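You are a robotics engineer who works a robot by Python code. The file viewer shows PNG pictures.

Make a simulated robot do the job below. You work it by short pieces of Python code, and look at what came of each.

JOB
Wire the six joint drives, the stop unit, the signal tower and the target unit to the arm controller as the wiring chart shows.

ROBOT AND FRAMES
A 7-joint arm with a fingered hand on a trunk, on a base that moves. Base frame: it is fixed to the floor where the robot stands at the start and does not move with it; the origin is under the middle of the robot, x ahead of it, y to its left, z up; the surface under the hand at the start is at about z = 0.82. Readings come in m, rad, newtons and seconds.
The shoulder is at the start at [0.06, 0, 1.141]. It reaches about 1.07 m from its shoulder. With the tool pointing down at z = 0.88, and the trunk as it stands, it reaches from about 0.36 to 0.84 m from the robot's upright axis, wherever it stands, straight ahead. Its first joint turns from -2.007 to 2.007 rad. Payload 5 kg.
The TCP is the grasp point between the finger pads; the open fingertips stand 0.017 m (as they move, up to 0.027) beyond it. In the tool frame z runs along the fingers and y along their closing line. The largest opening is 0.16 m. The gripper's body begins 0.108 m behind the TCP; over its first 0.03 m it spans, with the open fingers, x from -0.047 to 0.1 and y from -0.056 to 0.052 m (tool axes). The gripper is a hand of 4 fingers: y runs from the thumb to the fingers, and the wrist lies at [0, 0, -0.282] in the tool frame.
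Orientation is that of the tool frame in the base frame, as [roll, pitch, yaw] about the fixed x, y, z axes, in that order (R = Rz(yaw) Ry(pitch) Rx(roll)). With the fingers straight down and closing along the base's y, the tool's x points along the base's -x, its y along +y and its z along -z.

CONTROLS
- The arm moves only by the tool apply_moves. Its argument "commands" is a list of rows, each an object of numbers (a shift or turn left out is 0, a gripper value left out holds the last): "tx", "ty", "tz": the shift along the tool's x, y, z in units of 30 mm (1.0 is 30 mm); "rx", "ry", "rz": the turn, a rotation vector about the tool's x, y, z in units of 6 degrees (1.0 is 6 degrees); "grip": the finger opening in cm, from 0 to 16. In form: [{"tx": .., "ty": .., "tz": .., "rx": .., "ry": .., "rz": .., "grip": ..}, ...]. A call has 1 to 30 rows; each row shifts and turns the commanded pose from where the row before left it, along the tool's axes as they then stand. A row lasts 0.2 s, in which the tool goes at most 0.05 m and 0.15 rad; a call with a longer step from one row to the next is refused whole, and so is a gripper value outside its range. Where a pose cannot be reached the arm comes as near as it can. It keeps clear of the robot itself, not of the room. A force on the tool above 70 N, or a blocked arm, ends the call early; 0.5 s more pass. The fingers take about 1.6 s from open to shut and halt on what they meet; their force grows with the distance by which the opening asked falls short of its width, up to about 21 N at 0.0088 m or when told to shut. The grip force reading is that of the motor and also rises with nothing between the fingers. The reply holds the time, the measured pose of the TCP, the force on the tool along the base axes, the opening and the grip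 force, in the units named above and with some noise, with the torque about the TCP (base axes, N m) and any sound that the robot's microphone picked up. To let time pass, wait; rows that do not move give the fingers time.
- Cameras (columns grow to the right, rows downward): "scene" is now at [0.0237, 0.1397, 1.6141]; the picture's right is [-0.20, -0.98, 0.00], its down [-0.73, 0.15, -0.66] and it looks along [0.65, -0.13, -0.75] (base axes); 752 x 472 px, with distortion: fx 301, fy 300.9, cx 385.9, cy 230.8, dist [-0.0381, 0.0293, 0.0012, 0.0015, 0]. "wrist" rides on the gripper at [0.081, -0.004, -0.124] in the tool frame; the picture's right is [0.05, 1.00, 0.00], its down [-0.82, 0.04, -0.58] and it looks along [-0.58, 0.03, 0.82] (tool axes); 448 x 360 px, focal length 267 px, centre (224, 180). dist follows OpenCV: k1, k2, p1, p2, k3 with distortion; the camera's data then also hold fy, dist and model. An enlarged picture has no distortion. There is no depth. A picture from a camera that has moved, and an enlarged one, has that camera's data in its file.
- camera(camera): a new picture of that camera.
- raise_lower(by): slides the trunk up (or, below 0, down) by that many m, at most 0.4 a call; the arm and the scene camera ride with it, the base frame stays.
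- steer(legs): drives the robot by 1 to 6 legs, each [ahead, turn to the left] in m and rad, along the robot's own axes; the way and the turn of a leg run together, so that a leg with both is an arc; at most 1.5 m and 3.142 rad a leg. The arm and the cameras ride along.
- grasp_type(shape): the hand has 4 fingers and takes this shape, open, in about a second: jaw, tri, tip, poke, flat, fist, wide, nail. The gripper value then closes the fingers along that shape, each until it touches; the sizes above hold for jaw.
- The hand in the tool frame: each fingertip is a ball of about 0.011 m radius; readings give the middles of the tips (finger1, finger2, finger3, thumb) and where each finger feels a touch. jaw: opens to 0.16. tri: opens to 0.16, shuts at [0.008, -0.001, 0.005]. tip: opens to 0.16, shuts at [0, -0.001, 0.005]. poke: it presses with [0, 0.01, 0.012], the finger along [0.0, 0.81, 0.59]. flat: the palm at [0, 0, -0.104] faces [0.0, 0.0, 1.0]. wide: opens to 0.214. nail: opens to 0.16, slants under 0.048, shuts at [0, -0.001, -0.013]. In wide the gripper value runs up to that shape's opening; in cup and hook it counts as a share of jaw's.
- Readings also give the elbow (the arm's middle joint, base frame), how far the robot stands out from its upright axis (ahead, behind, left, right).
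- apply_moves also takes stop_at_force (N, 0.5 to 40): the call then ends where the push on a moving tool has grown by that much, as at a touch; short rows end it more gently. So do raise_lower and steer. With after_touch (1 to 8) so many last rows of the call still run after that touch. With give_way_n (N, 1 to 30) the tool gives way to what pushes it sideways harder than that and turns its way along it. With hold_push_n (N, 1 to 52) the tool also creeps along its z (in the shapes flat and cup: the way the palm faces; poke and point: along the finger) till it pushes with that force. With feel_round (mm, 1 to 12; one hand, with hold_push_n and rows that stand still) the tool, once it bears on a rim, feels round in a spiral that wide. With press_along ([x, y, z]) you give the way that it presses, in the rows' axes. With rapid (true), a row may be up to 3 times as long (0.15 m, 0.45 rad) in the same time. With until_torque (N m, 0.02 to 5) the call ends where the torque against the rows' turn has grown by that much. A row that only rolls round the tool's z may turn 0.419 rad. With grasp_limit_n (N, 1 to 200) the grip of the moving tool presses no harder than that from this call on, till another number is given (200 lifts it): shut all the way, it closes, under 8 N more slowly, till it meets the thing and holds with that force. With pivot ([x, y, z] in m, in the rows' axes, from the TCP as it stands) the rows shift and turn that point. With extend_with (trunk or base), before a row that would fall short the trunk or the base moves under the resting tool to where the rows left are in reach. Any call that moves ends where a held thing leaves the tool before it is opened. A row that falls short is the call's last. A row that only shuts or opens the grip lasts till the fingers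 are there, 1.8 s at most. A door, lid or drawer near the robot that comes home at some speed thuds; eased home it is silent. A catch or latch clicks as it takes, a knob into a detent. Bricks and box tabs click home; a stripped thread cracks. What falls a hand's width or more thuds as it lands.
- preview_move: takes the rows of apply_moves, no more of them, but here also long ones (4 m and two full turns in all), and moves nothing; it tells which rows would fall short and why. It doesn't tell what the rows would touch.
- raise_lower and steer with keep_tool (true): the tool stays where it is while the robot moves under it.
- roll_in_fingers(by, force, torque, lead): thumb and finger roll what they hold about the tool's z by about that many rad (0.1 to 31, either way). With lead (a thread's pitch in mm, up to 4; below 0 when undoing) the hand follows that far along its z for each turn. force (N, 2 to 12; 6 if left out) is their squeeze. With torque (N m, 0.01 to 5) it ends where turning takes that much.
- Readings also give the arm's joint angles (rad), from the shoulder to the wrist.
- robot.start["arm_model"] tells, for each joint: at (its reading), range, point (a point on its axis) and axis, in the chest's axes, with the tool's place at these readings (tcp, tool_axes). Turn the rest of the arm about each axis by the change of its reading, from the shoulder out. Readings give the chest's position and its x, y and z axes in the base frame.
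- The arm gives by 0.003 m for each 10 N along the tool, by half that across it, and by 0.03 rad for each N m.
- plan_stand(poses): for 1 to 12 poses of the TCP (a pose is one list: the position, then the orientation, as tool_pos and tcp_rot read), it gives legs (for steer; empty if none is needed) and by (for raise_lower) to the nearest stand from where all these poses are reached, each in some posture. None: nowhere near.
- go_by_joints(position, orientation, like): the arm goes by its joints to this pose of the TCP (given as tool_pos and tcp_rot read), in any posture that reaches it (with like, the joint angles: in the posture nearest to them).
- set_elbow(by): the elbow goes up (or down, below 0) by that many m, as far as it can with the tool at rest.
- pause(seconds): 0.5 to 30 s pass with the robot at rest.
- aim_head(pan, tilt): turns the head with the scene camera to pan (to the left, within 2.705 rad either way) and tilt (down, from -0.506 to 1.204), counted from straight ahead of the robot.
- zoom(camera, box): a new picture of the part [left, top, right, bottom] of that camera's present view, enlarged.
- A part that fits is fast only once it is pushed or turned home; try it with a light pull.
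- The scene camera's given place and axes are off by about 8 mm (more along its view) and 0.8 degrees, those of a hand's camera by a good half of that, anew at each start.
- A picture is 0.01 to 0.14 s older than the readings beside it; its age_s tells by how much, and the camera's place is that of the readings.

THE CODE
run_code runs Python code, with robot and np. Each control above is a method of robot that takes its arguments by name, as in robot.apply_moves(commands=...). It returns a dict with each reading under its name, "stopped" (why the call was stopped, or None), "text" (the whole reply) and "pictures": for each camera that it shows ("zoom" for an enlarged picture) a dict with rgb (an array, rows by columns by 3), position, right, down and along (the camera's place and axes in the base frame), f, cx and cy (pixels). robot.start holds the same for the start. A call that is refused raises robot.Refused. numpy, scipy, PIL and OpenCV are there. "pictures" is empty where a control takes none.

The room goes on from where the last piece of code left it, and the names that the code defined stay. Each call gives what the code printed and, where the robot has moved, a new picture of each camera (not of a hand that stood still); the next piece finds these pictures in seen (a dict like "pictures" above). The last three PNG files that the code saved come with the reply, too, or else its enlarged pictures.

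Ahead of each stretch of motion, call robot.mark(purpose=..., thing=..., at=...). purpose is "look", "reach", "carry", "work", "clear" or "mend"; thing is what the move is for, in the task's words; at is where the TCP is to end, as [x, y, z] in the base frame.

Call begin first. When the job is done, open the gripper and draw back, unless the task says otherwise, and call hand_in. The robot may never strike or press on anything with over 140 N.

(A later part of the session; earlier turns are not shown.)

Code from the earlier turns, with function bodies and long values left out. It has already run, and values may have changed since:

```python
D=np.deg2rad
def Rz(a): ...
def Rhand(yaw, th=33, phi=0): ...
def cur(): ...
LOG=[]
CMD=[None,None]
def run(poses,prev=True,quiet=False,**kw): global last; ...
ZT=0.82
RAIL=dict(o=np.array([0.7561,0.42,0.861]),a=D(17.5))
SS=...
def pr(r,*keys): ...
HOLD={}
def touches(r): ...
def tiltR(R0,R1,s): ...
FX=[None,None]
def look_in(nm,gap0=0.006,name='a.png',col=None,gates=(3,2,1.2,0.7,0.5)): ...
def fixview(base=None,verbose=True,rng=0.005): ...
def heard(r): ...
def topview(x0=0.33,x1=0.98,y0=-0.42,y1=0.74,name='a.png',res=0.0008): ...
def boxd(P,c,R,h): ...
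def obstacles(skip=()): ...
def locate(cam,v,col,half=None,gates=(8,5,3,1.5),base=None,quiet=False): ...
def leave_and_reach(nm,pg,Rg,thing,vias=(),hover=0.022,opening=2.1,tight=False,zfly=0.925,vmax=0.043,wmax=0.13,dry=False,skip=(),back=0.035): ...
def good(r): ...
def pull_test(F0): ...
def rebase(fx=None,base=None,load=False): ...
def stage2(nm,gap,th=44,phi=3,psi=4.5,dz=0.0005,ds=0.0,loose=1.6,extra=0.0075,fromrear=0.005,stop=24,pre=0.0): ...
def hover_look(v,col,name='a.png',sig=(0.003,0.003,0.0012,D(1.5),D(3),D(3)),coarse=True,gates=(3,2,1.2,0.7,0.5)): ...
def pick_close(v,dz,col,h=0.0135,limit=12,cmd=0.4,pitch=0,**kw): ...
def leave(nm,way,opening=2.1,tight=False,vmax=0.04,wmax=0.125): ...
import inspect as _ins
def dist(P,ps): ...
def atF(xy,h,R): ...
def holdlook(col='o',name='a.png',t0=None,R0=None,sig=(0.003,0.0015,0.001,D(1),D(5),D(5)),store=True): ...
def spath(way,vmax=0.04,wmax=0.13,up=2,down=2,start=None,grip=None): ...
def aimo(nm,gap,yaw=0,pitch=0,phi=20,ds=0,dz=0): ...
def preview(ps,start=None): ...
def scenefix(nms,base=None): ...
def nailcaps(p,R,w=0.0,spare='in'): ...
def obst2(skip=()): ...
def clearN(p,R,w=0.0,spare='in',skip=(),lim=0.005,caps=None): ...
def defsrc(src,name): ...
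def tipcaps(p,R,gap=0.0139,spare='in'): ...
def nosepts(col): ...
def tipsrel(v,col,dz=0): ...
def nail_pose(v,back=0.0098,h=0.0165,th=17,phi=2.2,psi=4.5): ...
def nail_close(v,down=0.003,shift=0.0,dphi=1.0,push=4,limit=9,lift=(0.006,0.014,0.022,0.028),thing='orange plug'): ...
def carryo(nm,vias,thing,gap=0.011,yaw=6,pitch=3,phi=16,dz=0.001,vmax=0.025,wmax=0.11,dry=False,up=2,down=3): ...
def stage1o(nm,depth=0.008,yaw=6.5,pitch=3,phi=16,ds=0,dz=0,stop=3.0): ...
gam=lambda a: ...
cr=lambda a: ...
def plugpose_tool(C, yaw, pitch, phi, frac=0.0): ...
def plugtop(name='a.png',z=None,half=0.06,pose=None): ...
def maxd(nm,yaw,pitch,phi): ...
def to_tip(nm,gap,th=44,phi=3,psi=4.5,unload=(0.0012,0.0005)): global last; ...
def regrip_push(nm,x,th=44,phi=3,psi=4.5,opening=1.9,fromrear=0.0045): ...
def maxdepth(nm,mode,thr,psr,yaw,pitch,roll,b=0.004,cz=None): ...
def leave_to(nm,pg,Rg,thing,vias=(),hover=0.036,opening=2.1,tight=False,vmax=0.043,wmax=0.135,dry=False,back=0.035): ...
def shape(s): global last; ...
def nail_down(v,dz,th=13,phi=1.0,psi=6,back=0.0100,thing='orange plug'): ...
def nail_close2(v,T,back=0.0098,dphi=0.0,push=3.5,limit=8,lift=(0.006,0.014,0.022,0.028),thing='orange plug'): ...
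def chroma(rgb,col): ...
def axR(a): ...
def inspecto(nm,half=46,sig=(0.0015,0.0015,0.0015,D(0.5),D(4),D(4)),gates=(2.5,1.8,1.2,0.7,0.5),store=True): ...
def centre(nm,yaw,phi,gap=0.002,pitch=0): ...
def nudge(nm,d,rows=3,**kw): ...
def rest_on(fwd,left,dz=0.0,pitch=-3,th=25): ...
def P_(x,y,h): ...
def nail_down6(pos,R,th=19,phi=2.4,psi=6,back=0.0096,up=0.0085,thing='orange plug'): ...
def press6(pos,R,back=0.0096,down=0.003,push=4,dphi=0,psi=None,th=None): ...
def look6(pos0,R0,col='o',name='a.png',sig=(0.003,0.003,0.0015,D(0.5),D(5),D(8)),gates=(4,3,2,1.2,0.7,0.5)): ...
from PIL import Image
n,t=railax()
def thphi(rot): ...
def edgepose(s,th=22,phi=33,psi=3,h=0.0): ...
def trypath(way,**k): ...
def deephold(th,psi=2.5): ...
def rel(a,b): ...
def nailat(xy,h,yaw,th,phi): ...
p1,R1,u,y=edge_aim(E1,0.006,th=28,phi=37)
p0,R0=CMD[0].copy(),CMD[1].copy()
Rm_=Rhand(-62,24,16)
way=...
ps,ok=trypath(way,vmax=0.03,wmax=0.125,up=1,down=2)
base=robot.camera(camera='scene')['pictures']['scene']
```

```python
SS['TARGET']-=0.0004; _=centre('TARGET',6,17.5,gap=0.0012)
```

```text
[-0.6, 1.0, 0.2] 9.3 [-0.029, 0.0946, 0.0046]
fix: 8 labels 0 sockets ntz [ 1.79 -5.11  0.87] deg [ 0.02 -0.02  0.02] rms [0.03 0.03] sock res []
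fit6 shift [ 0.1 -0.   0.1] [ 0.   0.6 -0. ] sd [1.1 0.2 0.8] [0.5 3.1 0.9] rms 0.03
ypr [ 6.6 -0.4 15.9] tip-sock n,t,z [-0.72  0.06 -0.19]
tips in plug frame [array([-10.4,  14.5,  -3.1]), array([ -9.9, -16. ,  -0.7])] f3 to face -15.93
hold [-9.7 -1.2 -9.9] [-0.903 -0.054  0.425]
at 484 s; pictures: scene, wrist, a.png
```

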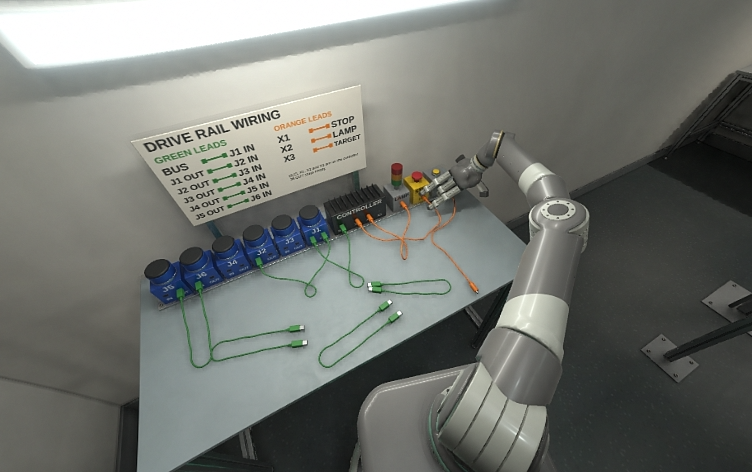

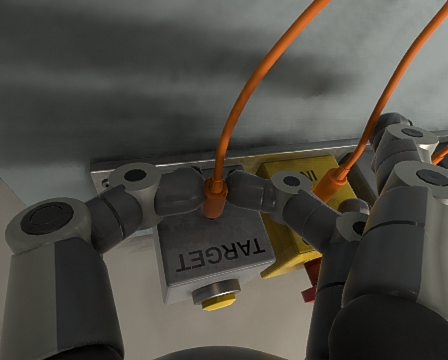

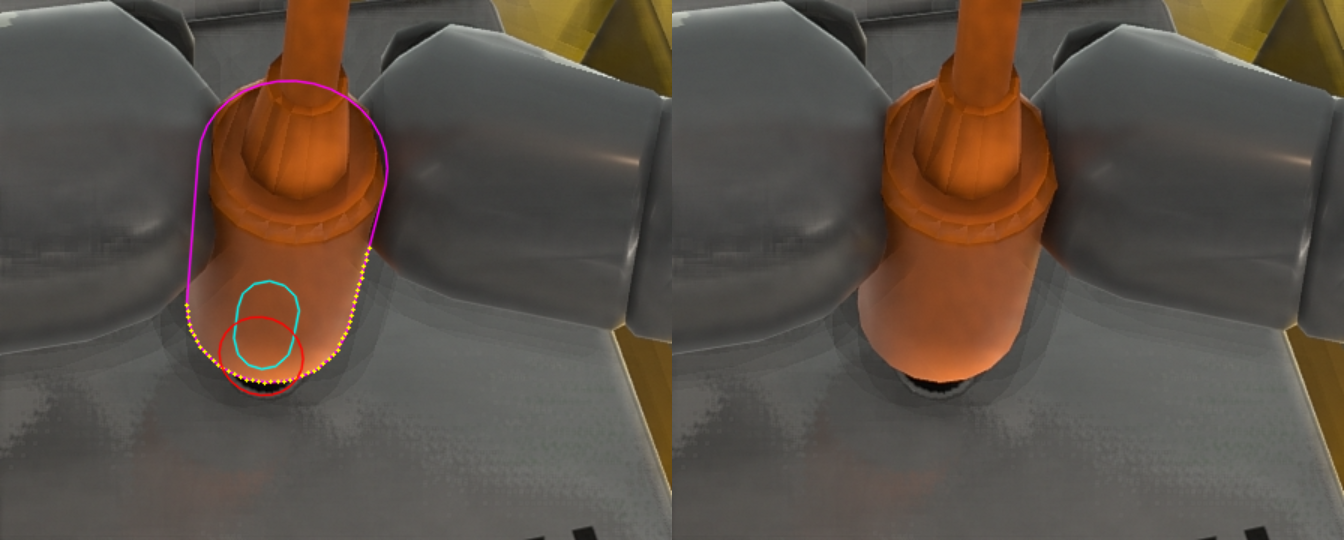

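```python
defsrc('''def glide(steps,stop=None):
    p0,R0=CMD[0].copy(),CMD[1].copy(); PV=np.array([0,-0.0015,-0.010]); c=p0+R0@PV; ps=[]; rS=cur()[0]
    for dn,dt,dz,yw in steps:
        Rr=Rz(D(yw))@R0; ps.append((c+(n*dn+t*dt+np.array([0,0,dz]))/1000-Rr@PV,Rr))
    r=run(ps+[ps[-1]],quiet=True,prev=False,**({'stop_at_force':stop} if stop else {})); F=NTZ(np.array(r['contact_force']))/1000
    print('went',NTZ(cur()[0]-rS),'F',F,'T',NTZ(np.array(r['torque']))/1000,r['grip_force'],touches(r),heard(r)); return r,F
''','glide')
r,F=glide([(1.5,-0.3,0.1,0),(3.0,-0.6,0.1,0),(4.3,-0.9,0.1,0.1),(5.5,-1.6,0.1,0.6),(6.7,-2.6,0.1,1.2),(7.8,-3.6,0.1,1.8),(8.7,-4.2,0.1,2.2)],stop=10); _=inspecto('TARGET')
```

```text
clock: 486.5
tool_pos: [0.922, -0.2234, 0.8532]
tcp_rot: [2.833, 0.429, -2.775]
contact_force: [-2.7, -0.6, 0.4]
torque: [0.02, -0.01, -0.11]
gripper_width: 0.0073
grip_force: 21.3
shape: nail
fingertips: [[0.0299, 0.0949, 0.0049], [0.0006, 0.0135, -0.0119], [-0.03, 0.0951, 0.0055], [-0.0004, -0.0166, -0.0143]]
touch: [-, [0.0, 0.0057, -0.0139], -, [-0.0019, -0.007, -0.0156]]
joint angles: [0.812, 1.494, 1.201, 0.723, -1.141, 1.433, -2.69]
elbow: [0.4693, -0.2571, 1.1562]
joints allow a turn about the tool's z of: [5.934, -0.349]
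trunk travel left (down, up): [-0.75, 0.24]
robot x, y, heading: [0.1155, 0.0024, -0.002]
stands out: [0.847, 0.302, 0.345, 0.406]
chest position: [0.1146, 0.0001, 1.1408]
chest axes: [[1.0, 0.0012, 0.0001], [-0.0012, 1.0, 0.0002], [-0.0001, -0.0002, 1.0]]
head pan, tilt: [-0.201, 0.846]
stopped in row 8: the force on the tool changed by as much as was asked; the commanded pose now lies on the row's line, as far along as the tool got
went [ 6.3   0.29 -1.1 ] F [-2.7561 -0.2328  0.4   ] T [ 0.0161  0.0155 -0.11  ] 21.3 [None, [0.0, 0.0057, -0.0139], None, [-0.0019, -0.007, -0.0156]] []
fix: 7 labels 0 sockets ntz [ 2.27 -4.12  0.98] deg [-0.01 -0.04  0.  ] rms [0.05 0.02] sock res []
fit6 shift [-0.2  0.3  0.3] [-0.   0.2 -2.5] sd [1.1 0.2 0.6] [0.5 1.1 0.7] rms 0.03
ypr [ 5.9 -1.5 16. ] tip-sock n,t,z [ 4.99 -0.55 -0.06]
tips in plug frame [array([-11.3,  13.4,  -2.9]), array([ -8.5, -16.6,  -0.3])] f3 to face -11.6
hold [ -9.6  -0.9 -10.2] [-0.899 -0.097  0.427]
at 487 s; pictures: scene, wrist, a.png
```

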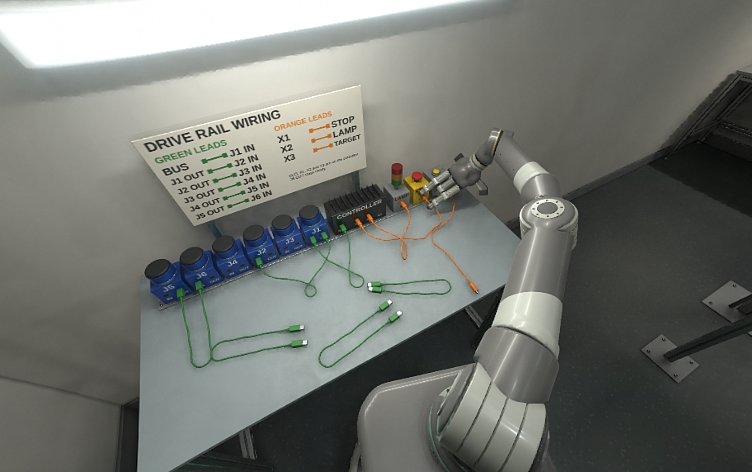

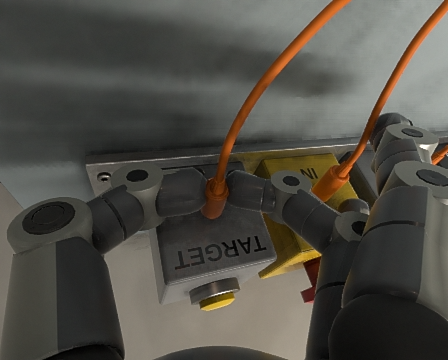

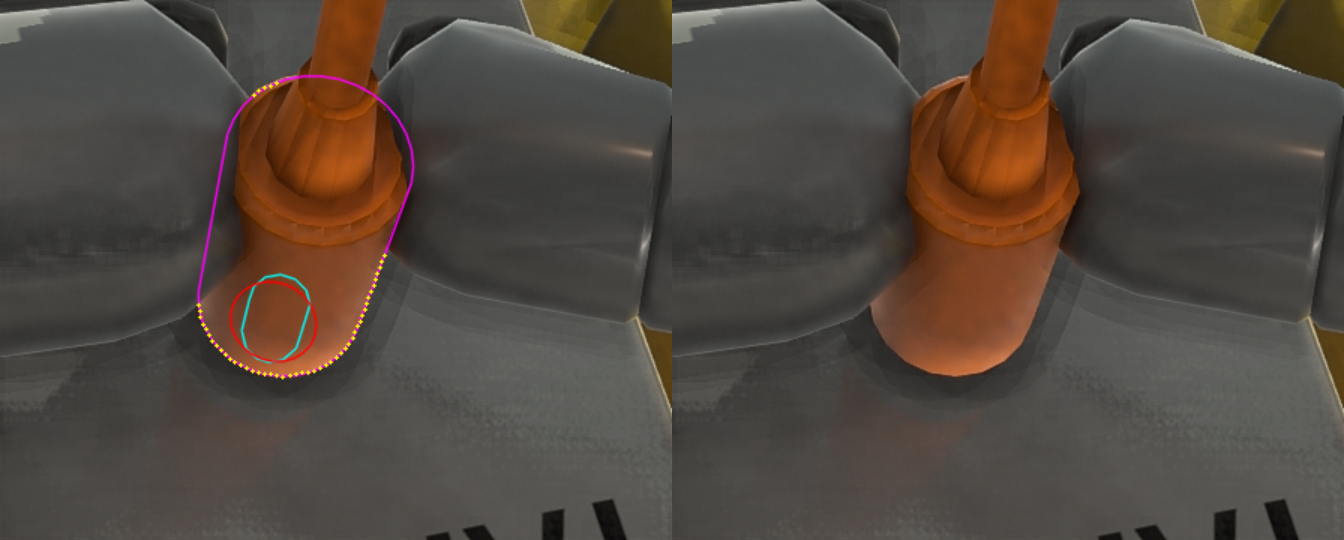

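```python
rebase(*FX); p0,R0=CMD[0].copy(),CMD[1].copy(); print(preview([(p0+n*0.011-t*0.004,Rz(D(3))@R0)])[:120])
r,F=glide([(1.0,-1.8,0.2,0.9),(2.6,-3.3,0.3,1.9),(4.6,-4.2,0.3,2.7),(6.8,-4.6,0.3,3.0),(9.0,-4.6,0.3,3.0)],stop=19)
x,pos,R=look_in('TARGET',gap0=0.001,col='o',gates=(3,2,1.2,0.7),name='b.png')
if heard(r):
    r=pull_nail(F[0]-1.5,side=0.002); x,pos,R=look_in('TARGET',gap0=0.001,col='o',gates=(3,2,1.2,0.7))
```

```text
every row is in reach
fingertips at the last pose, as now bent (base frame): [[0.859, -0.147, 0.863], [0.922, -0.21, 0.8
went [ 3.47 -0.38 -0.5 ] F [-19.8832   3.9484  -2.2   ] T [ 0.0423  0.2333 -0.14  ] 21.0 [None, [-0.0004, 0.007, -0.0148], None, [-0.0013, -0.0065, -0.016]] []
fix: 7 labels 0 sockets ntz [ 0.98 -4.04  1.1 ] deg [-0.   -0.02  0.03] rms [0.03 0.02] sock res []
tips to socket [array([-67.8, -89.3,  -2.9]), array([-28.2, -11. ,   1.9]), array([-13.6, -95.7,  21.7]), array([-23.6,  17.9,  -3.2])]
TARGET gap mm 2.4 (sd 1.0) yaw,pitch,roll [ 5.5 -1.5 -0.2] ds,dz [-0.2  0. ] rms 0.03
by the hold: gap 1.8 tip [ 7.3  -2.05 -0.24]
at 488 s; pictures: scene, wrist, b.png
```

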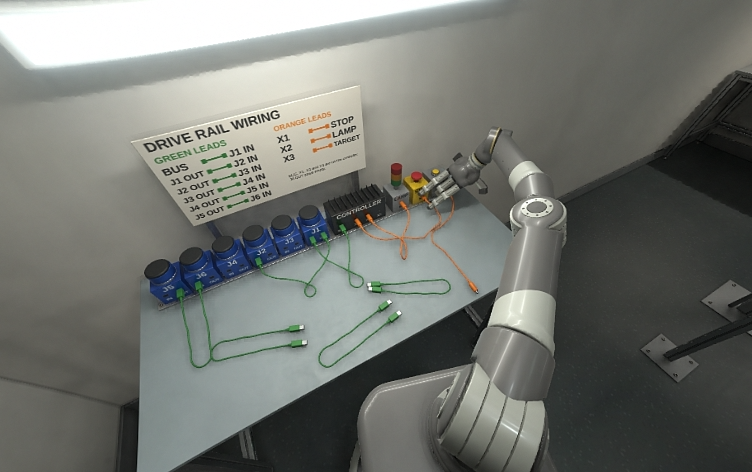

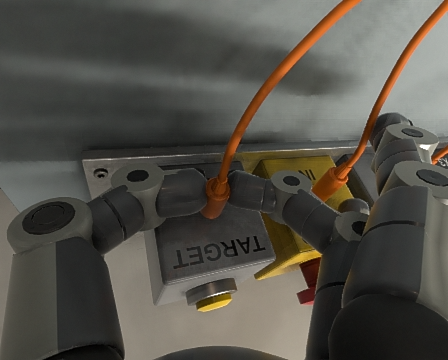

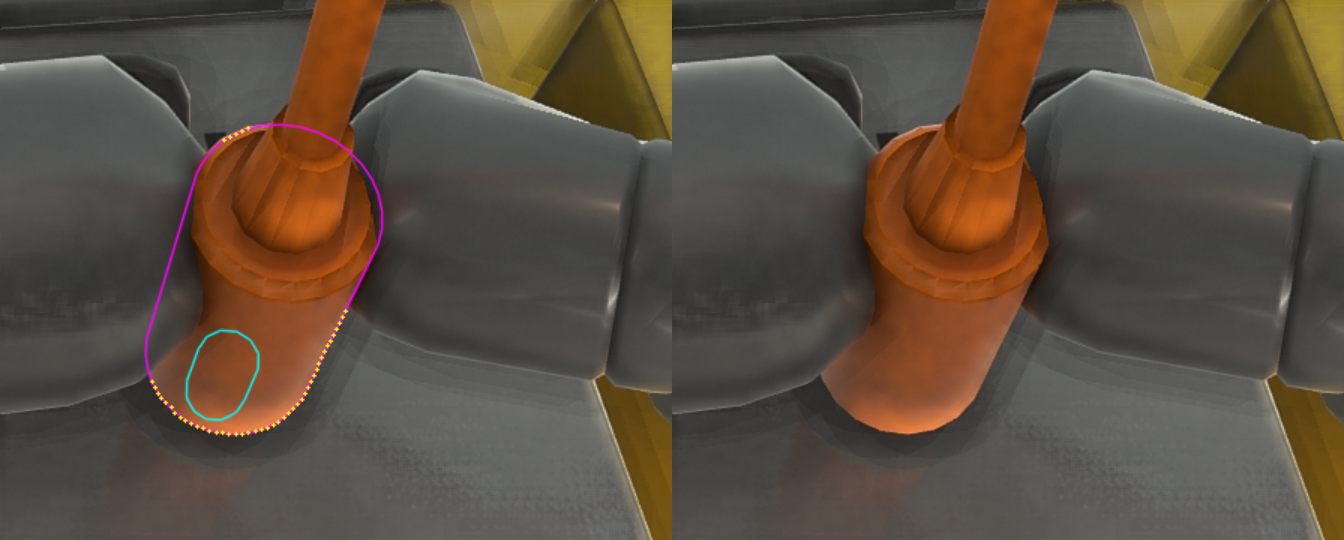

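```python
r,F=glide([(-2.0,-1.0,0.3,0),(-2.5,-2.6,0.3,0),(-1.5,-3.4,0.3,0),(0,-3.5,0.3,0),(1.0,-3.5,0.3,0)])
x,pos,R=look_in('TARGET',gap0=0.001,col='o',gates=(3,2,1.2,0.7),name='b.png')
if heard(r):
    r=pull_nail(F[0]-1.5,side=0.003); x,pos,R=look_in('TARGET',gap0=0.001,col='o',gates=(3,2,1.2,0.7))
```

```text
went [ 1.27 -3.06  1.6 ] F [-11.2632   8.214   -2.7   ] T [ 0.1223  0.1116 -0.14  ] 21.0 [None, [0.0011, 0.0068, -0.0131], [-0.0397, 0.0918, 0.0076], [-0.0019, -0.0069, -0.0149]] ['heard: snap']
fix: 6 labels 0 sockets ntz [ 1.59 -4.09  0.95] deg [ 0.01 -0.02  0.01] rms [0.03 0.03] sock res []
tips to socket [array([-64.5, -91.5,  -2.6]), array([-24.9, -13.2,   2.2]), array([-10.2, -98. ,  21.8]), array([-20.2,  15.7,  -2.9])]
TARGET gap mm -0.9 (sd 1.3) yaw,pitch,roll [ 1.5 -2.4  0.2] ds,dz [-0.4  0.2] rms 0.04
by the hold: gap -1.5 tip [10.64 -4.31 -0.05]
pull: went [-0.17 -0.47 -0.9 ] force ntz [ 5.0883  6.5145 -0.1   ] [6.29, -5.4, -1.55] [] None [None, [0.0018, 0.0069, -0.0131], [-0.0386, 0.0929, 0.0075], [-0.0019, -0.0082, -0.0152]]
fix: 7 labels 0 sockets ntz [ 0.79 -4.53  2.26] deg [-0.   -0.04  0.04] rms [0.04 0.03] sock res []
tips to socket [array([-64.5, -92.8,  -2.4]), array([-24.8, -13.9,   1.8]), array([-10.1, -98.7,  22. ]), array([-19.9,  15. ,  -3.7])]
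TARGET gap mm -0.5 (sd 1.4) yaw,pitch,roll [ 0.5 -2.2  1. ] ds,dz [-0.4  0.3] rms 0.04
by the hold: gap -0.6 tip [ 9.78 -4.86  0.11]
at 490 s; pictures: scene, wrist, b.png, a.png
```

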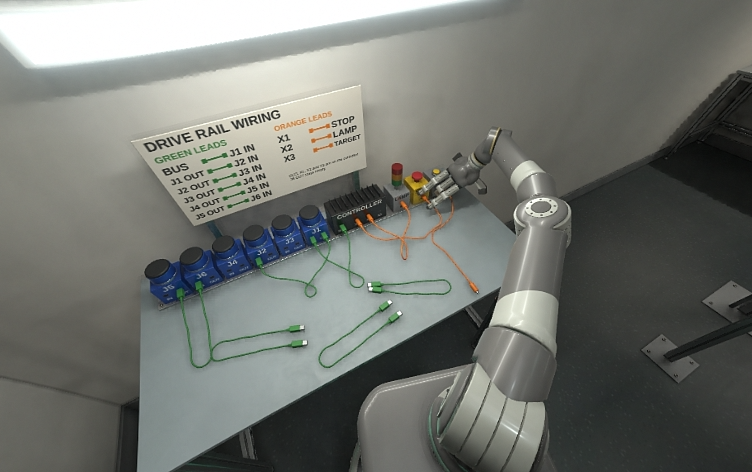

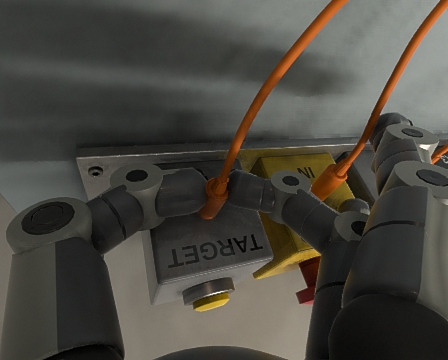

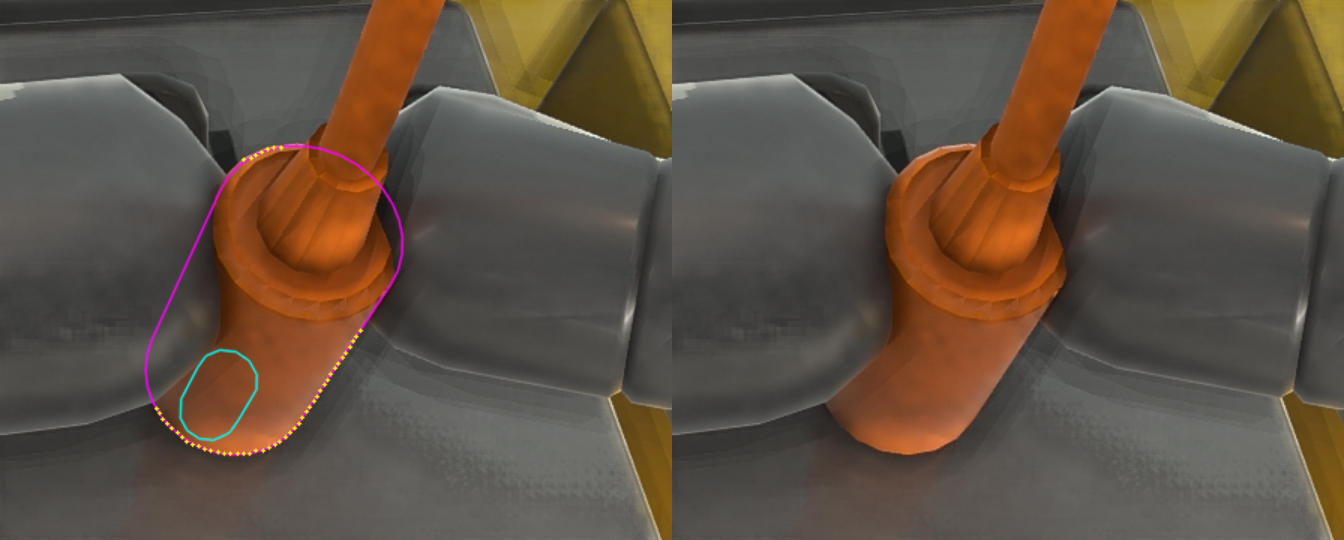

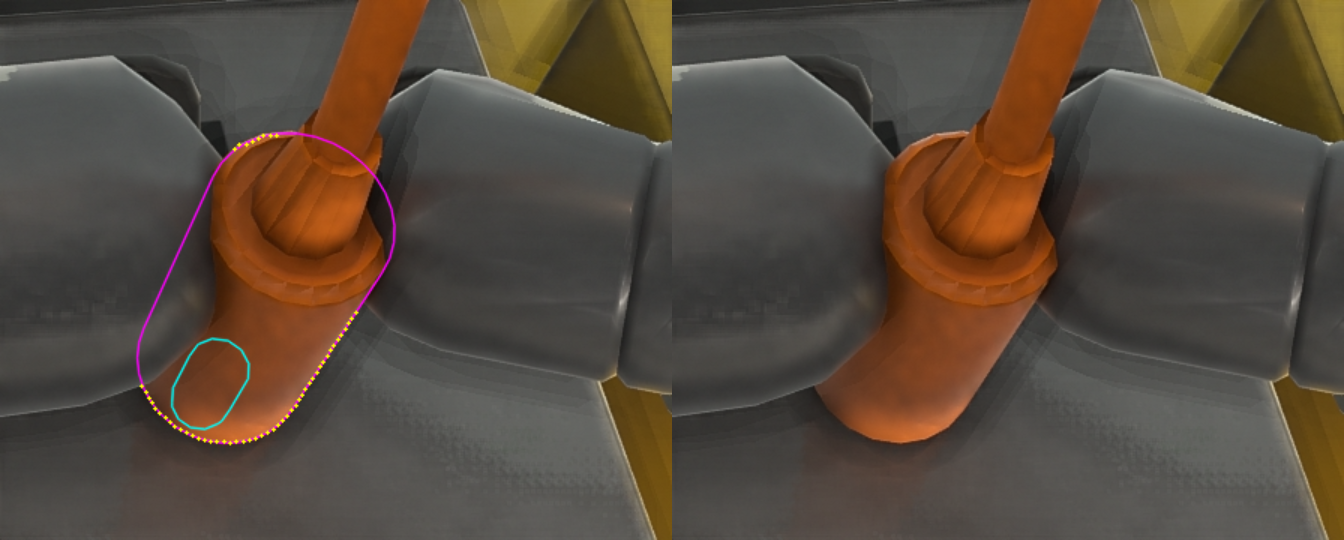

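```python
base=topview(0.45,0.98,-0.48,0.15,res=0.0006)
```

```text
at 490 s; pictures: a.png
```

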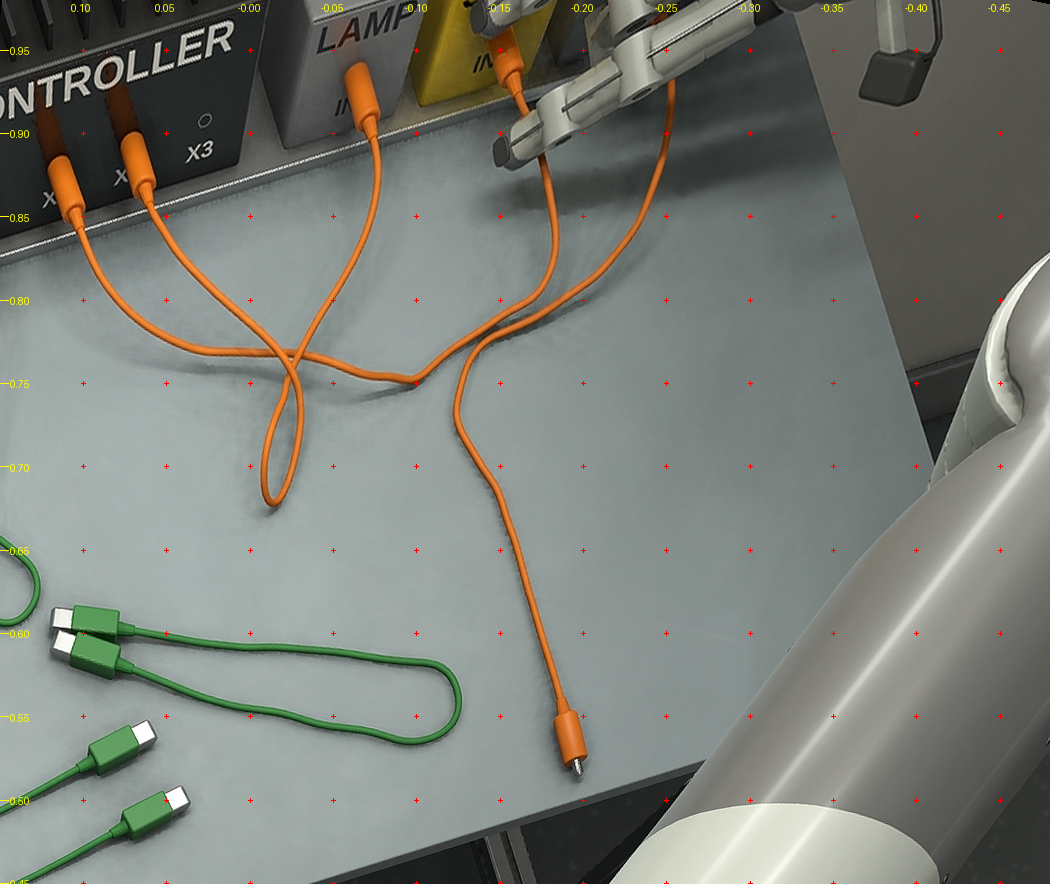

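```python
v,im,_=locate('scene',[0.536,-0.192,D(-168)],'o',base=base); Image.fromarray(im).resize((660,660)).save('b.png')
H0=dict(HOLD)
for th in (8,14,20,26,34,42):
    for ph in (12,15,18,21):
        deephold(th,10); c1=clearN(*aimo('X3',-0.0100,3,0,ph),lim=0.002); deephold(th,4); c0=clearN(*aimo('X3',-0.002,6,0,ph),lim=0.002); print(th,ph,[(a[:3],b,c) for a,b,c in c0],'|',[(a[:3],b,c) for a,b,c in c1])
HOLD.update(H0)
```

```text
scene at [ 0.5354 -0.1908] yaw -166.3 rms 0.2
8 12 [('f3', 'X1', -7.5), ('fin', 'X2', -0.2)] | [('f3', 'unit6', 0.8), ('thu', 'unit7', -3.5), ('f3', 'X1', -5.1), ('fin', 'X2', -1.8), ('fin', 'X2tail', 1.9)]
8 15 [('f3', 'X1', -3.5), ('fin', 'X2', 0.4), ('thu', 'LAMP', 1.8)] | [('f3', 'unit6', 0.7), ('thu', 'unit7', -3.5), ('f3', 'X1', -1.9), ('fin', 'X2', -0.2), ('thu', 'LAMP', 2.0)]
8 18 [('f3', 'X1', 1.4), ('thu', 'LAMP', -1.5)] | [('f3', 'unit6', 0.9), ('thu', 'unit7', -3.6), ('fin', 'X2', 1.4), ('thu', 'LAMP', -1.4)]
8 21 [('thu', 'LAMP', -5.3), ('thu', 'LAMPtail', -1.2)] | [('f3', 'unit6', 1.2), ('thu', 'unit7', -3.6), ('thu', 'LAMP', -4.9), ('thu', 'LAMPtail', 1.5)]
14 12 [('f3', 'X1', -5.5), ('fin', 'X2', -0.3), ('fin', 'X2tail', 1.8)] | [('thu', 'unit7', 0.2), ('f3', 'X1', -3.7), ('fin', 'X2', -1.6), ('fin', 'X2tail', 1.0)]
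14 15 [('f3', 'X1', -0.8), ('fin', 'X2', 1.1), ('thu', 'LAMP', 1.4)] | [('thu', 'unit7', 0.2), ('f3', 'X1', 0.4), ('fin', 'X2', -0.2), ('thu', 'LAMP', 1.3)]
14 18 [('thu', 'LAMP', -1.9), ('thu', 'LAMPtail', 1.6)] | [('thu', 'unit7', 0.1), ('fin', 'X2', 1.3), ('thu', 'LAMP', -1.6), ('thu', 'LAMPtail', 1.1)]
14 21 [('thu', 'LAMP', -5.6), ('thu', 'LAMPtail', -2.2)] | [('thu', 'unit7', 0.1), ('thu', 'LAMP', -4.9), ('thu', 'LAMPtail', -0.7)]
20 12 [('f3', 'X1', -2.9), ('fin', 'X2', -0.0), ('fin', 'X2tail', 1.2)] | [('f3', 'unit6', 1.8), ('f3', 'X1', -1.6), ('fin', 'X2', -1.6), ('fin', 'X2tail', 0.3)]
20 15 [('f3', 'X1', 1.8), ('fin', 'X2', 1.8), ('thu', 'LAMP', 1.5)] | [('f3', 'unit6', 1.8), ('fin', 'X2', -0.3), ('fin', 'X2tail', 1.5), ('thu', 'LAMP', 1.4)]
20 18 [('thu', 'LAMP', -1.4), ('thu', 'LAMPtail', 0.0)] | [('f3', 'unit6', 1.7), ('fin', 'X2', 1.2), ('thu', 'LAMP', -2.0), ('thu', 'LAMPtail', -0.2)]
20 21 [('thu', 'LAMP', -4.5), ('thu', 'LAMPtail', -1.8)] | [('f3', 'unit6', 1.7), ('thu', 'LAMP', -5.4), ('thu', 'LAMPtail', -0.5)]
26 12 [('f3', 'X1', -0.3), ('fin', 'X2', 0.6), ('fin', 'X2tail', 0.9)] | [('f3', 'unit6', 1.5), ('f3', 'X1', 0.6), ('fin', 'X2', -1.5), ('fin', 'X2tail', -0.0)]
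26 15 [('fin', 'X2tail', 1.3)] | [('f3', 'unit6', 1.4), ('f1', 'X1tail', 0.8), ('fin', 'X2', -0.4), ('fin', 'X2tail', 0.4), ('thu', 'LAMP', 0.6), ('thu', 'LAMPtail', 2.0)]
26 18 [('thu', 'LAMP', -0.1), ('thu', 'LAMPtail', -1.4)] | [('f3', 'unit6', 1.3), ('f1', 'X1tail', 0.3), ('fin', 'X2', 0.9), ('thu', 'LAMP', -2.8), ('thu', 'LAMPtail', -0.2)]
26 21 [('thu', 'LAMP', -2.3), ('thu', 'LAMPtail', -1.4)] | [('f3', 'unit6', 1.3), ('f1', 'X1tail', 0.3), ('thu', 'LAMP', -6.0), ('thu', 'LAMPtail', -0.7)]
34 12 [('fin', 'X2', 1.4), ('fin', 'X2tail', 0.0)] | [('f3', 'unit6', 1.5), ('f1', 'X1tail', 0.8), ('fin', 'X2', -1.5), ('fin', 'X2tail', -0.4)]
34 15 [('f1', 'X1tail', 1.7), ('fin', 'X2tail', 0.6), ('thu', 'LAMPtail', -0.2)] | [('f3', 'unit6', 1.5), ('f1', 'X1tail', -1.0), ('fin', 'X2', -0.6), ('fin', 'X2tail', -0.4), ('thu', 'LAMP', -0.4), ('thu', 'LAMPtail', 0.3)]
34 18 [('f1', 'X1tail', 0.2), ('fin', 'X2tail', 1.2), ('thu', 'LAMPtail', -0.9)] | [('f3', 'unit6', 1.4), ('f1', 'X1tail', -2.6), ('fin', 'X2', 0.4), ('fin', 'X2tail', 0.2), ('thu', 'LAMP', -3.3), ('thu', 'LAMPtail', 0.2)]
34 21 [('f1', 'X1tail', 0.0), ('thu', 'LAMP', 1.3), ('thu', 'LAMPtail', -2.4)] | [('f3', 'unit6', 1.3), ('f1', 'X1tail', -3.1), ('fin', 'X2', 1.6), ('fin', 'X2tail', 1.9), ('thu', 'LAMP', -5.9), ('thu', 'LAMPtail', -3.0)]
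42 12 [('fin', 'X2tail', -1.9), ('thu', 'LAMPtail', 0.5)] | [('f1', 'X1tail', 0.5), ('fin', 'X2', -1.4), ('fin', 'X2tail', -2.2), ('thu', 'LAMPtail', 0.9)]
42 15 [('f1', 'X1tail', 0.7), ('fin', 'X2tail', -0.1), ('thu', 'LAMPtail', -0.3)] | [('f1', 'X1tail', -1.6), ('fin', 'X2', -0.8), ('fin', 'X2tail', -0.8), ('thu', 'LAMP', 0.0), ('thu', 'LAMPtail', 0.6)]
42 18 [('f1', 'X1tail', -1.6), ('fin', 'X2tail', 0.3), ('thu', 'LAMPtail', -0.5)] | [('f1', 'X1tail', -3.8), ('fin', 'X2', -0.1), ('fin', 'X2tail', -0.8), ('thu', 'LAMP', -2.0), ('thu', 'LAMPtail', -2.0)]
42 21 [('f1', 'X1tail', -3.0), ('fin', 'X2tail', 0.8), ('thu', 'LAMPtail', -2.0)] | [('f1', 'X1tail', -5.7), ('fin', 'X2', 0.8), ('fin', 'X2tail', -0.3), ('thu', 'LAMP', -3.7), ('thu', 'LAMPtail', -2.7)]
at 490 s; pictures: b.png
```

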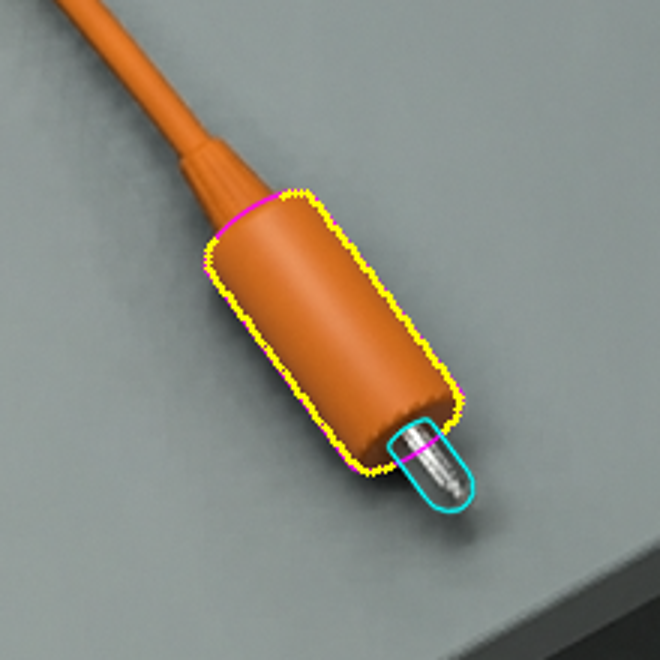

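```python
src=_ins.getsource(leave_to).replace("back=0.035):","back=0.035,side=0.0):").replace("CMD[0]=CMD[0]-n*0.0015; p0,R0=CMD[0].copy(),CMD[1].copy();","p0,R0=CMD[0]-n*0.0015,CMD[1].copy(); CMD[0]=p0-t*side;")
defsrc(src,'leave_to')
v[:2]+=[-0.003,-0.004]
pg,Rg=nail_pose(v,back=0.0100,h=0.0168,th=12,phi=2,psi=3)
r=leave_to('TARGET',pg,Rg,'orange plug',vias=[((0.70,-0.235,0.94),0.5)],hover=0.015,opening=2.2,tight=True,side=0.003)
if not r['stopped']: v,dz=hover_look(v,'o')
```

```text
24 rows; near {('thumb', 'TARGET'): (-0.9, 0), ('thumb', 'TARGETtail'): (3.6, 0), ('finger', 'bench'): (4.1, 23), ('thumb', 'bench'): (2.2, 23)} would fall short: row 7, 8, 9, 10, 11, 12, 13, 14, 15, 16, 17, 18, 19, 20, 21, 22, 23, 24, 25, 26, 27, 28 (row 7: joint 7 at its end (1 is at the shoulder); short by 0.009 m and 0.07 rad; another post
Traceback (most recent call last):
  File "code241", line 5, in <module>
    r=leave_to('TARGET',pg,Rg,'orange plug',vias=[((0.70,-0.235,0.94),0.5)],hover=0.015,opening=2.2,tight=True,side=0.003)
RuntimeError: reach
at 490 s; pictures: scene, wrist
```

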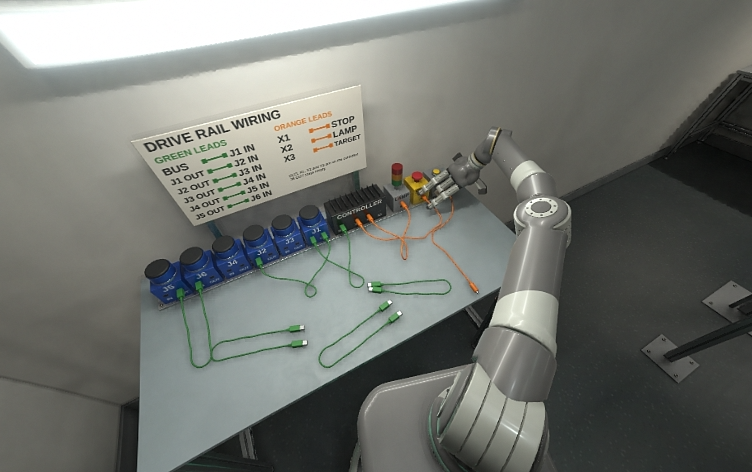

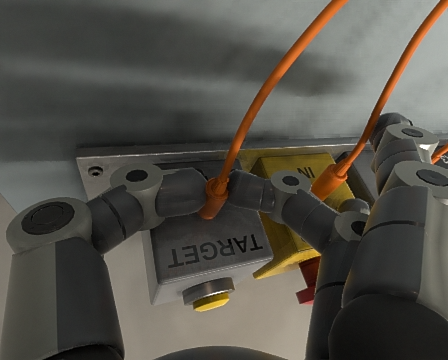

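```python
src=_ins.getsource(leave_to).replace("way=[(pb,tiltR(R0,Rg,0.06))]","way=[(pb,tiltR(R0,Rg if not len(vias) or np.isscalar(vias[0][1]) else vias[0][1],0.06))]")
defsrc(src,'leave_to')
r=leave_to('TARGET',pg,Rg,'orange plug',vias=[((0.74,-0.24,0.95),Rhand(-45,18,8)),((0.60,-0.21,0.915),Rhand(-125,14,4))],hover=0.015,opening=2.2,tight=True,side=0.003,wmax=0.142)
if not r['stopped']: v,dz=hover_look(v,'o')
```

```text
27 rows; near {('thumb', 'TARGET'): (0.0, 0), ('thumb', 'TARGETtail'): (3.7, 0), ('finger', 'bench'): (4.1, 26), ('thumb', 'bench'): (2.2, 26)} 
clock 497.4 | stopped None | tool_pos [0.5408, -0.1981, 0.8407] | contact_force [-0.1, -0.2, -0.6] | gripper_width 0.0223 | joint angles [0.984, 0.688, 0.696, 2.108, -1.089, 0.976, 1.325]
plug [ 0.5291 -0.1935] shift mm [-3.3  1.2] dz mm -1.4 roll,pitch [0.1 0.6] yaw -166.3 (was -166.3) rms 0.09 sd [0.7 0.2 0.8]
at 497 s; pictures: scene, wrist, a.png
```

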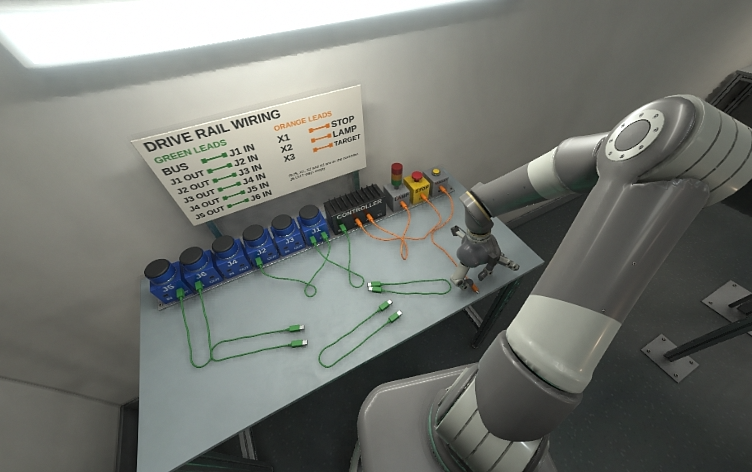

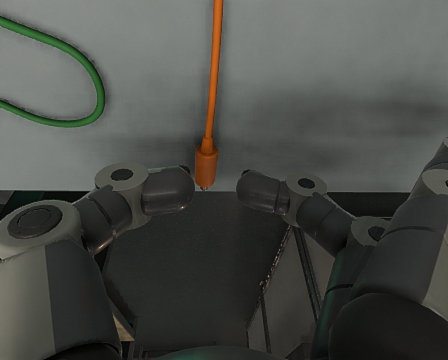

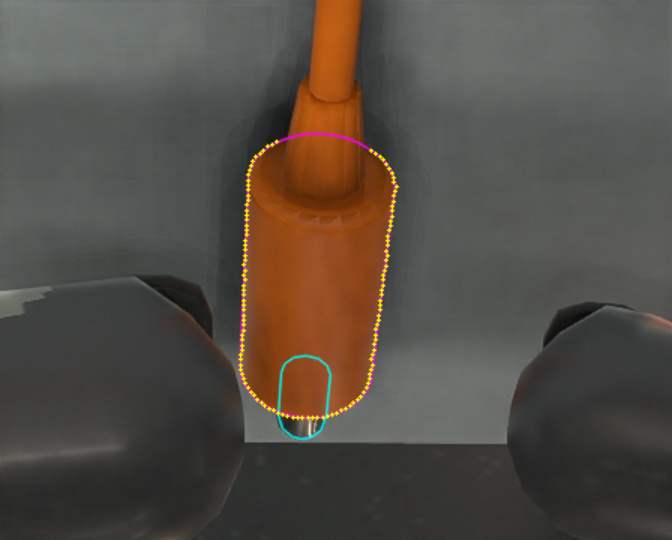

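```python
r=nail_pick(v,dz,th=12,psi=3,phi=2.2,back=0.0094,lift=(0.006,0.013,0.019,0.023))
if touches(r)[1] and touches(r)[3]:
    rebase(); p0,R0=CMD[0].copy(),CMD[1].copy()
    for s_ in (0.66,0.68,0.70):
        E1=RAIL['o']+n*(-0.4215)+t*s_; E1[2]=ZT-0.002; p1,R1,u,y=edge_aim(E1,0.006,th=25,phi=37)
        ps,ok=trypath([(p0*0.45+p1*0.55+n*0.015+[0,0,0.016],Rhand(-115,14,16)),(p1+[0.003,0.001,0.011],tiltR(Rhand(-115,14,16),R1,0.88)),(p1,R1),(p1-u*0.018,R1)],vmax=0.018,wmax=0.125,up=1,down=2)
```

```text
[-1.5, 0.6, 4.3] [None, None, None, [0.0083, -0.0179, -0.0032]]
plug [ 0.5277 -0.1946] shift mm [-1.4 -1.1] dz mm -2.7 roll,pitch [-0.1  1.4] yaw -166.3 (was -166.3) rms 0.08 sd [0.6 0.2 0.6]
tips in plug frame [array([-47.4, 122.2,   7.1]), array([-11.2,  20.9,   6.7]), array([ 10.2, 126.3,  19.1]), array([ -8.7, -23.9,   8.4])]
clock: 502.0 | tool_pos: [0.5389, -0.1955, 0.8443] | tcp_rot: [2.964, 0.2, 0.298] | contact_force: [1.2, -0.4, -0.2] | torque: [-0.01, -0.02, 0.0] | gripper_width: 0.0069 | grip_force: 8.6 | fingertips: [[0.0297, 0.106, -0.0004], [-0.0004, 0.0126, -0.0123], [-0.03, 0.0974, 0.0032], [-0.0001, -0.018, -0.0132]] | touch: [-, [0.0008, 0.0048, -0.0101], -, [0.0003, -0.0084, -0.0103]] | joint angles: [0.871, 0.614, 0.627, 2.203, -1.211, 0.881, 1.541] | 
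fit6 shift [ 0.3 -0.5  0.8] [ 0.  -0.2 -0.1] sd [1.3 0.1 1.2] [1.  1.7 0.3] rms 0.05
plug in tool mm [-7.8 -2.3 -4.8] axis [-0.978 -0.045  0.202] tips in plug frame [array([-9.4, 14.3,  6.4]), array([ -8.6, -16.3,   6.1])]
16 every row is in reach
16 every row is in reach
16 every row is in reach
at 502 s; pictures: scene, wrist, a.png, b.png
```

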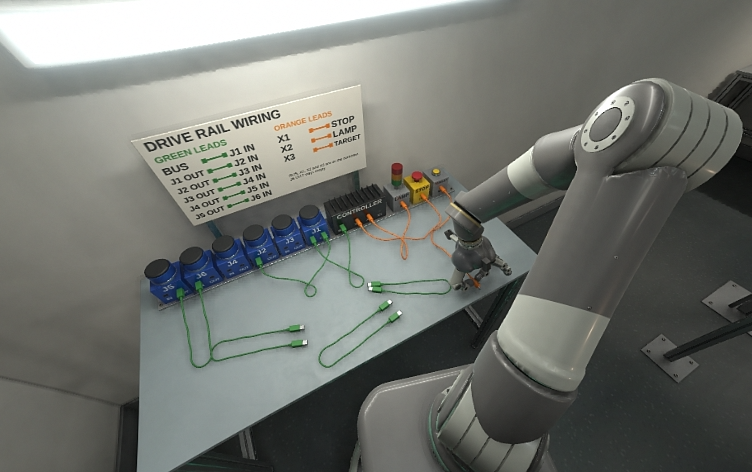

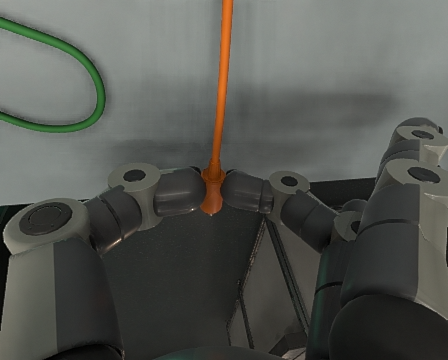

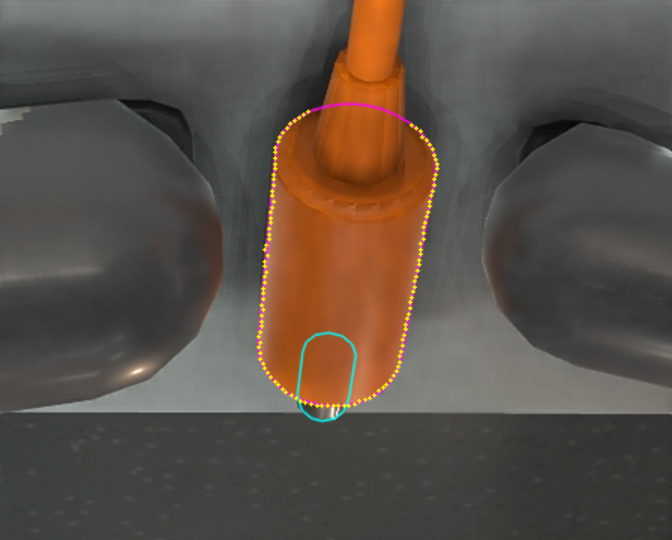

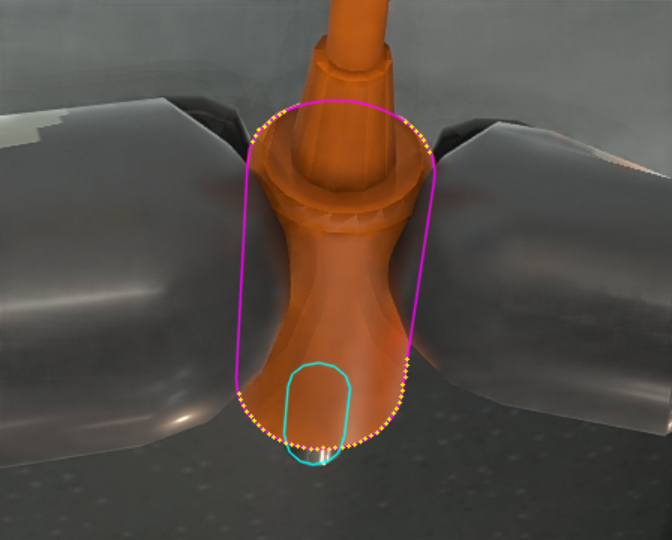

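```python
E1=RAIL['o']+n*(-0.4222)+t*0.70; E1[2]=ZT-0.002; p1,R1,u,y=edge_aim(E1,0.006,th=26,phi=37)
ps,ok=trypath([(p0*0.45+p1*0.55+n*0.012+[0,0,0.016],Rhand(-115,14,16)),(p1+[0.003,0.001,0.011],tiltR(Rhand(-115,14,16),R1,0.88)),(p1,R1)],vmax=0.02,wmax=0.135,up=1,down=2)
if ok:
    robot.mark(purpose='carry',thing='orange plug to the bench edge, for a deeper pinch',at=[float(x) for x in p1])
    r=run(ps,quiet=True,prev=False); pr(r); holdlook('o',name='b.png'); oy=edge_see(E1,y,u)
```

```text
14 every row is in reach
clock: 507.1 | tool_pos: [0.5457, -0.365, 0.8257] | tcp_rot: [2.446, 0.36, 1.59] | contact_force: [0.1, 0.3, -0.1] | torque: [-0.03, -0.02, -0.02] | gripper_width: 0.0068 | grip_force: 8.0 | fingertips: [[0.0297, 0.106, -0.0004], [-0.0004, 0.0126, -0.0123], [-0.03, 0.0974, 0.0032], [-0.0001, -0.018, -0.0132]] | touch: [-, [0.0004, 0.0056, -0.0102], -, [0.0, -0.0078, -0.0097]] | joint angles: [0.295, 0.873, -0.721, 2.374, -0.442, -1.236, 0.389] | 
fit6 shift [-0.2 -0.2 -0.1] [-0.  -0.4 -0.7] sd [0.9 0.1 0.8] [1.  1.2 0.3] rms 0.07
plug in tool mm [-7.6 -2.5 -4.8] axis [-0.979 -0.056  0.196] tips in plug frame [array([-9.4, 14.4,  6.5]), array([ -8.2, -16.2,   6.2])]
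edge is -0.0 mm to the finger side, slope 0.0 deg, inliers 0 ahead 361 behind
at 508 s; pictures: scene, wrist, b.png, a.png
```

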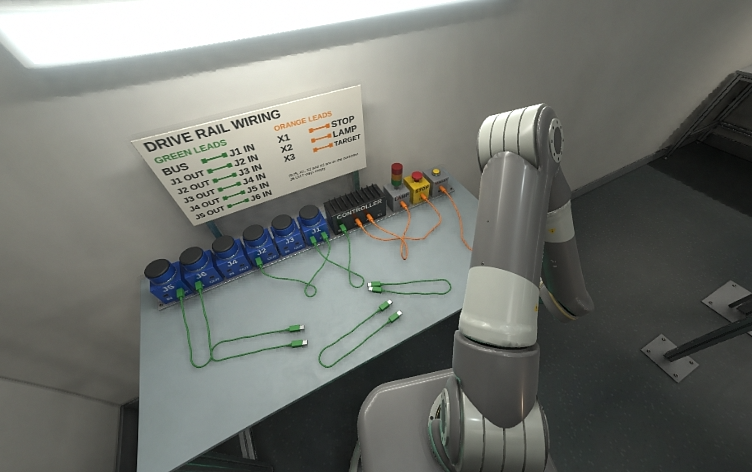

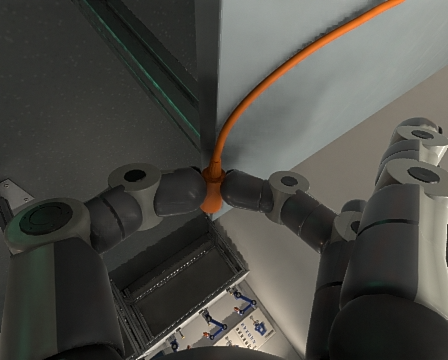

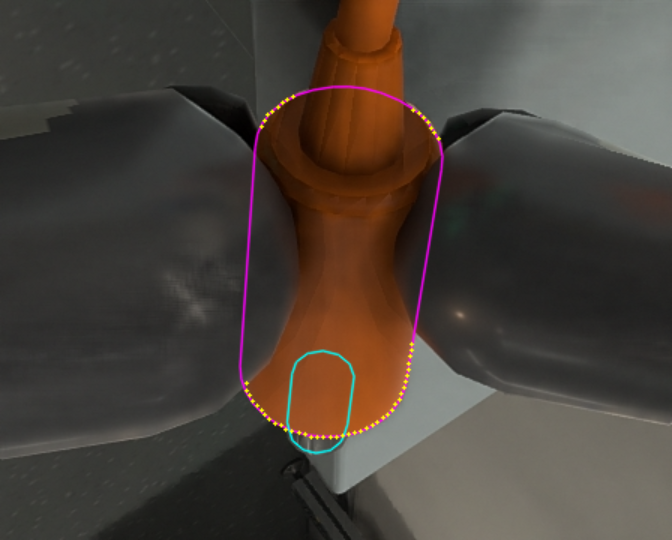

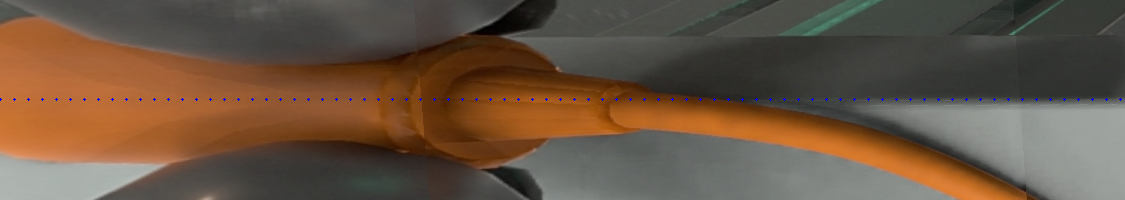

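```python
p0,R0=CMD[0].copy(),CMD[1].copy(); o=y*(oy+0.0004); rS=cur()[0]
robot.mark(purpose='work',thing='orange plug: deeper pinch against the bench edge',at=[float(x) for x in p0-u*0.013])
r=run([(p0-u*a+o*min(1,a/0.005)+t*f,R0) for a,f in ((0.003,0),(0.0055,0),(0.0075,0.0004),(0.009,0.001))],quiet=True,prev=False,grasp_limit_n=5); F=np.array(r['contact_force']); print('F',F@u,F@y,F@t,'went',(cur()[0]-rS)@u,r['gripper_width'],r['grip_force'])
if F@u>1.2:
    L=0.0132+(5.6-F@u)*0.0004
    r=run([(p0-u*(0.009+(L-0.009)*a)+o+t*f,R0) for a,f in ((0.3,0.002),(0.6,0.0026),(0.85,0.0028),(1,0.0028),(1,0.0028))],quiet=True,prev=False,grasp_limit_n=1.5); F=np.array(r['contact_force']); print('F',F@u,F@y,F@t,'went',(cur()[0]-rS)@u,r['gripper_width'],r['grip_force'],touches(r))
holdlook('o',name='b.png',t0=np.array([-0.0085,-0.0015,-0.008]),R0=axR([-0.91,-0.07,0.40]),sig=(0.002,0.0015,0.003,D(1),D(6),D(5)))
```

```text
F 8.249855864848767 0.5173884691828075 0.14895429224114143 went -0.004733858564129364 0.0075 5.0
F 8.418556740306316 0.2935148460040377 -1.300673458412338 went -0.007877535237994632 0.0094 1.7 [None, [0.0011, 0.0051, -0.0112], None, [0.001, -0.0092, -0.0114]]
fit6 shift [ 0.1 -0.7 -2.8] [-0.   2.7  1. ] sd [1.6 0.1 0.9] [1.  1.1 0.3] rms 0.03
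plug in tool mm [-7.4 -2.2 -5.4] axis [-0.894 -0.053  0.445] tips in plug frame [array([-10.8,  14.9,   3. ]), array([-10. , -16.2,   5. ])]
at 510 s; pictures: scene, wrist, b.png
```

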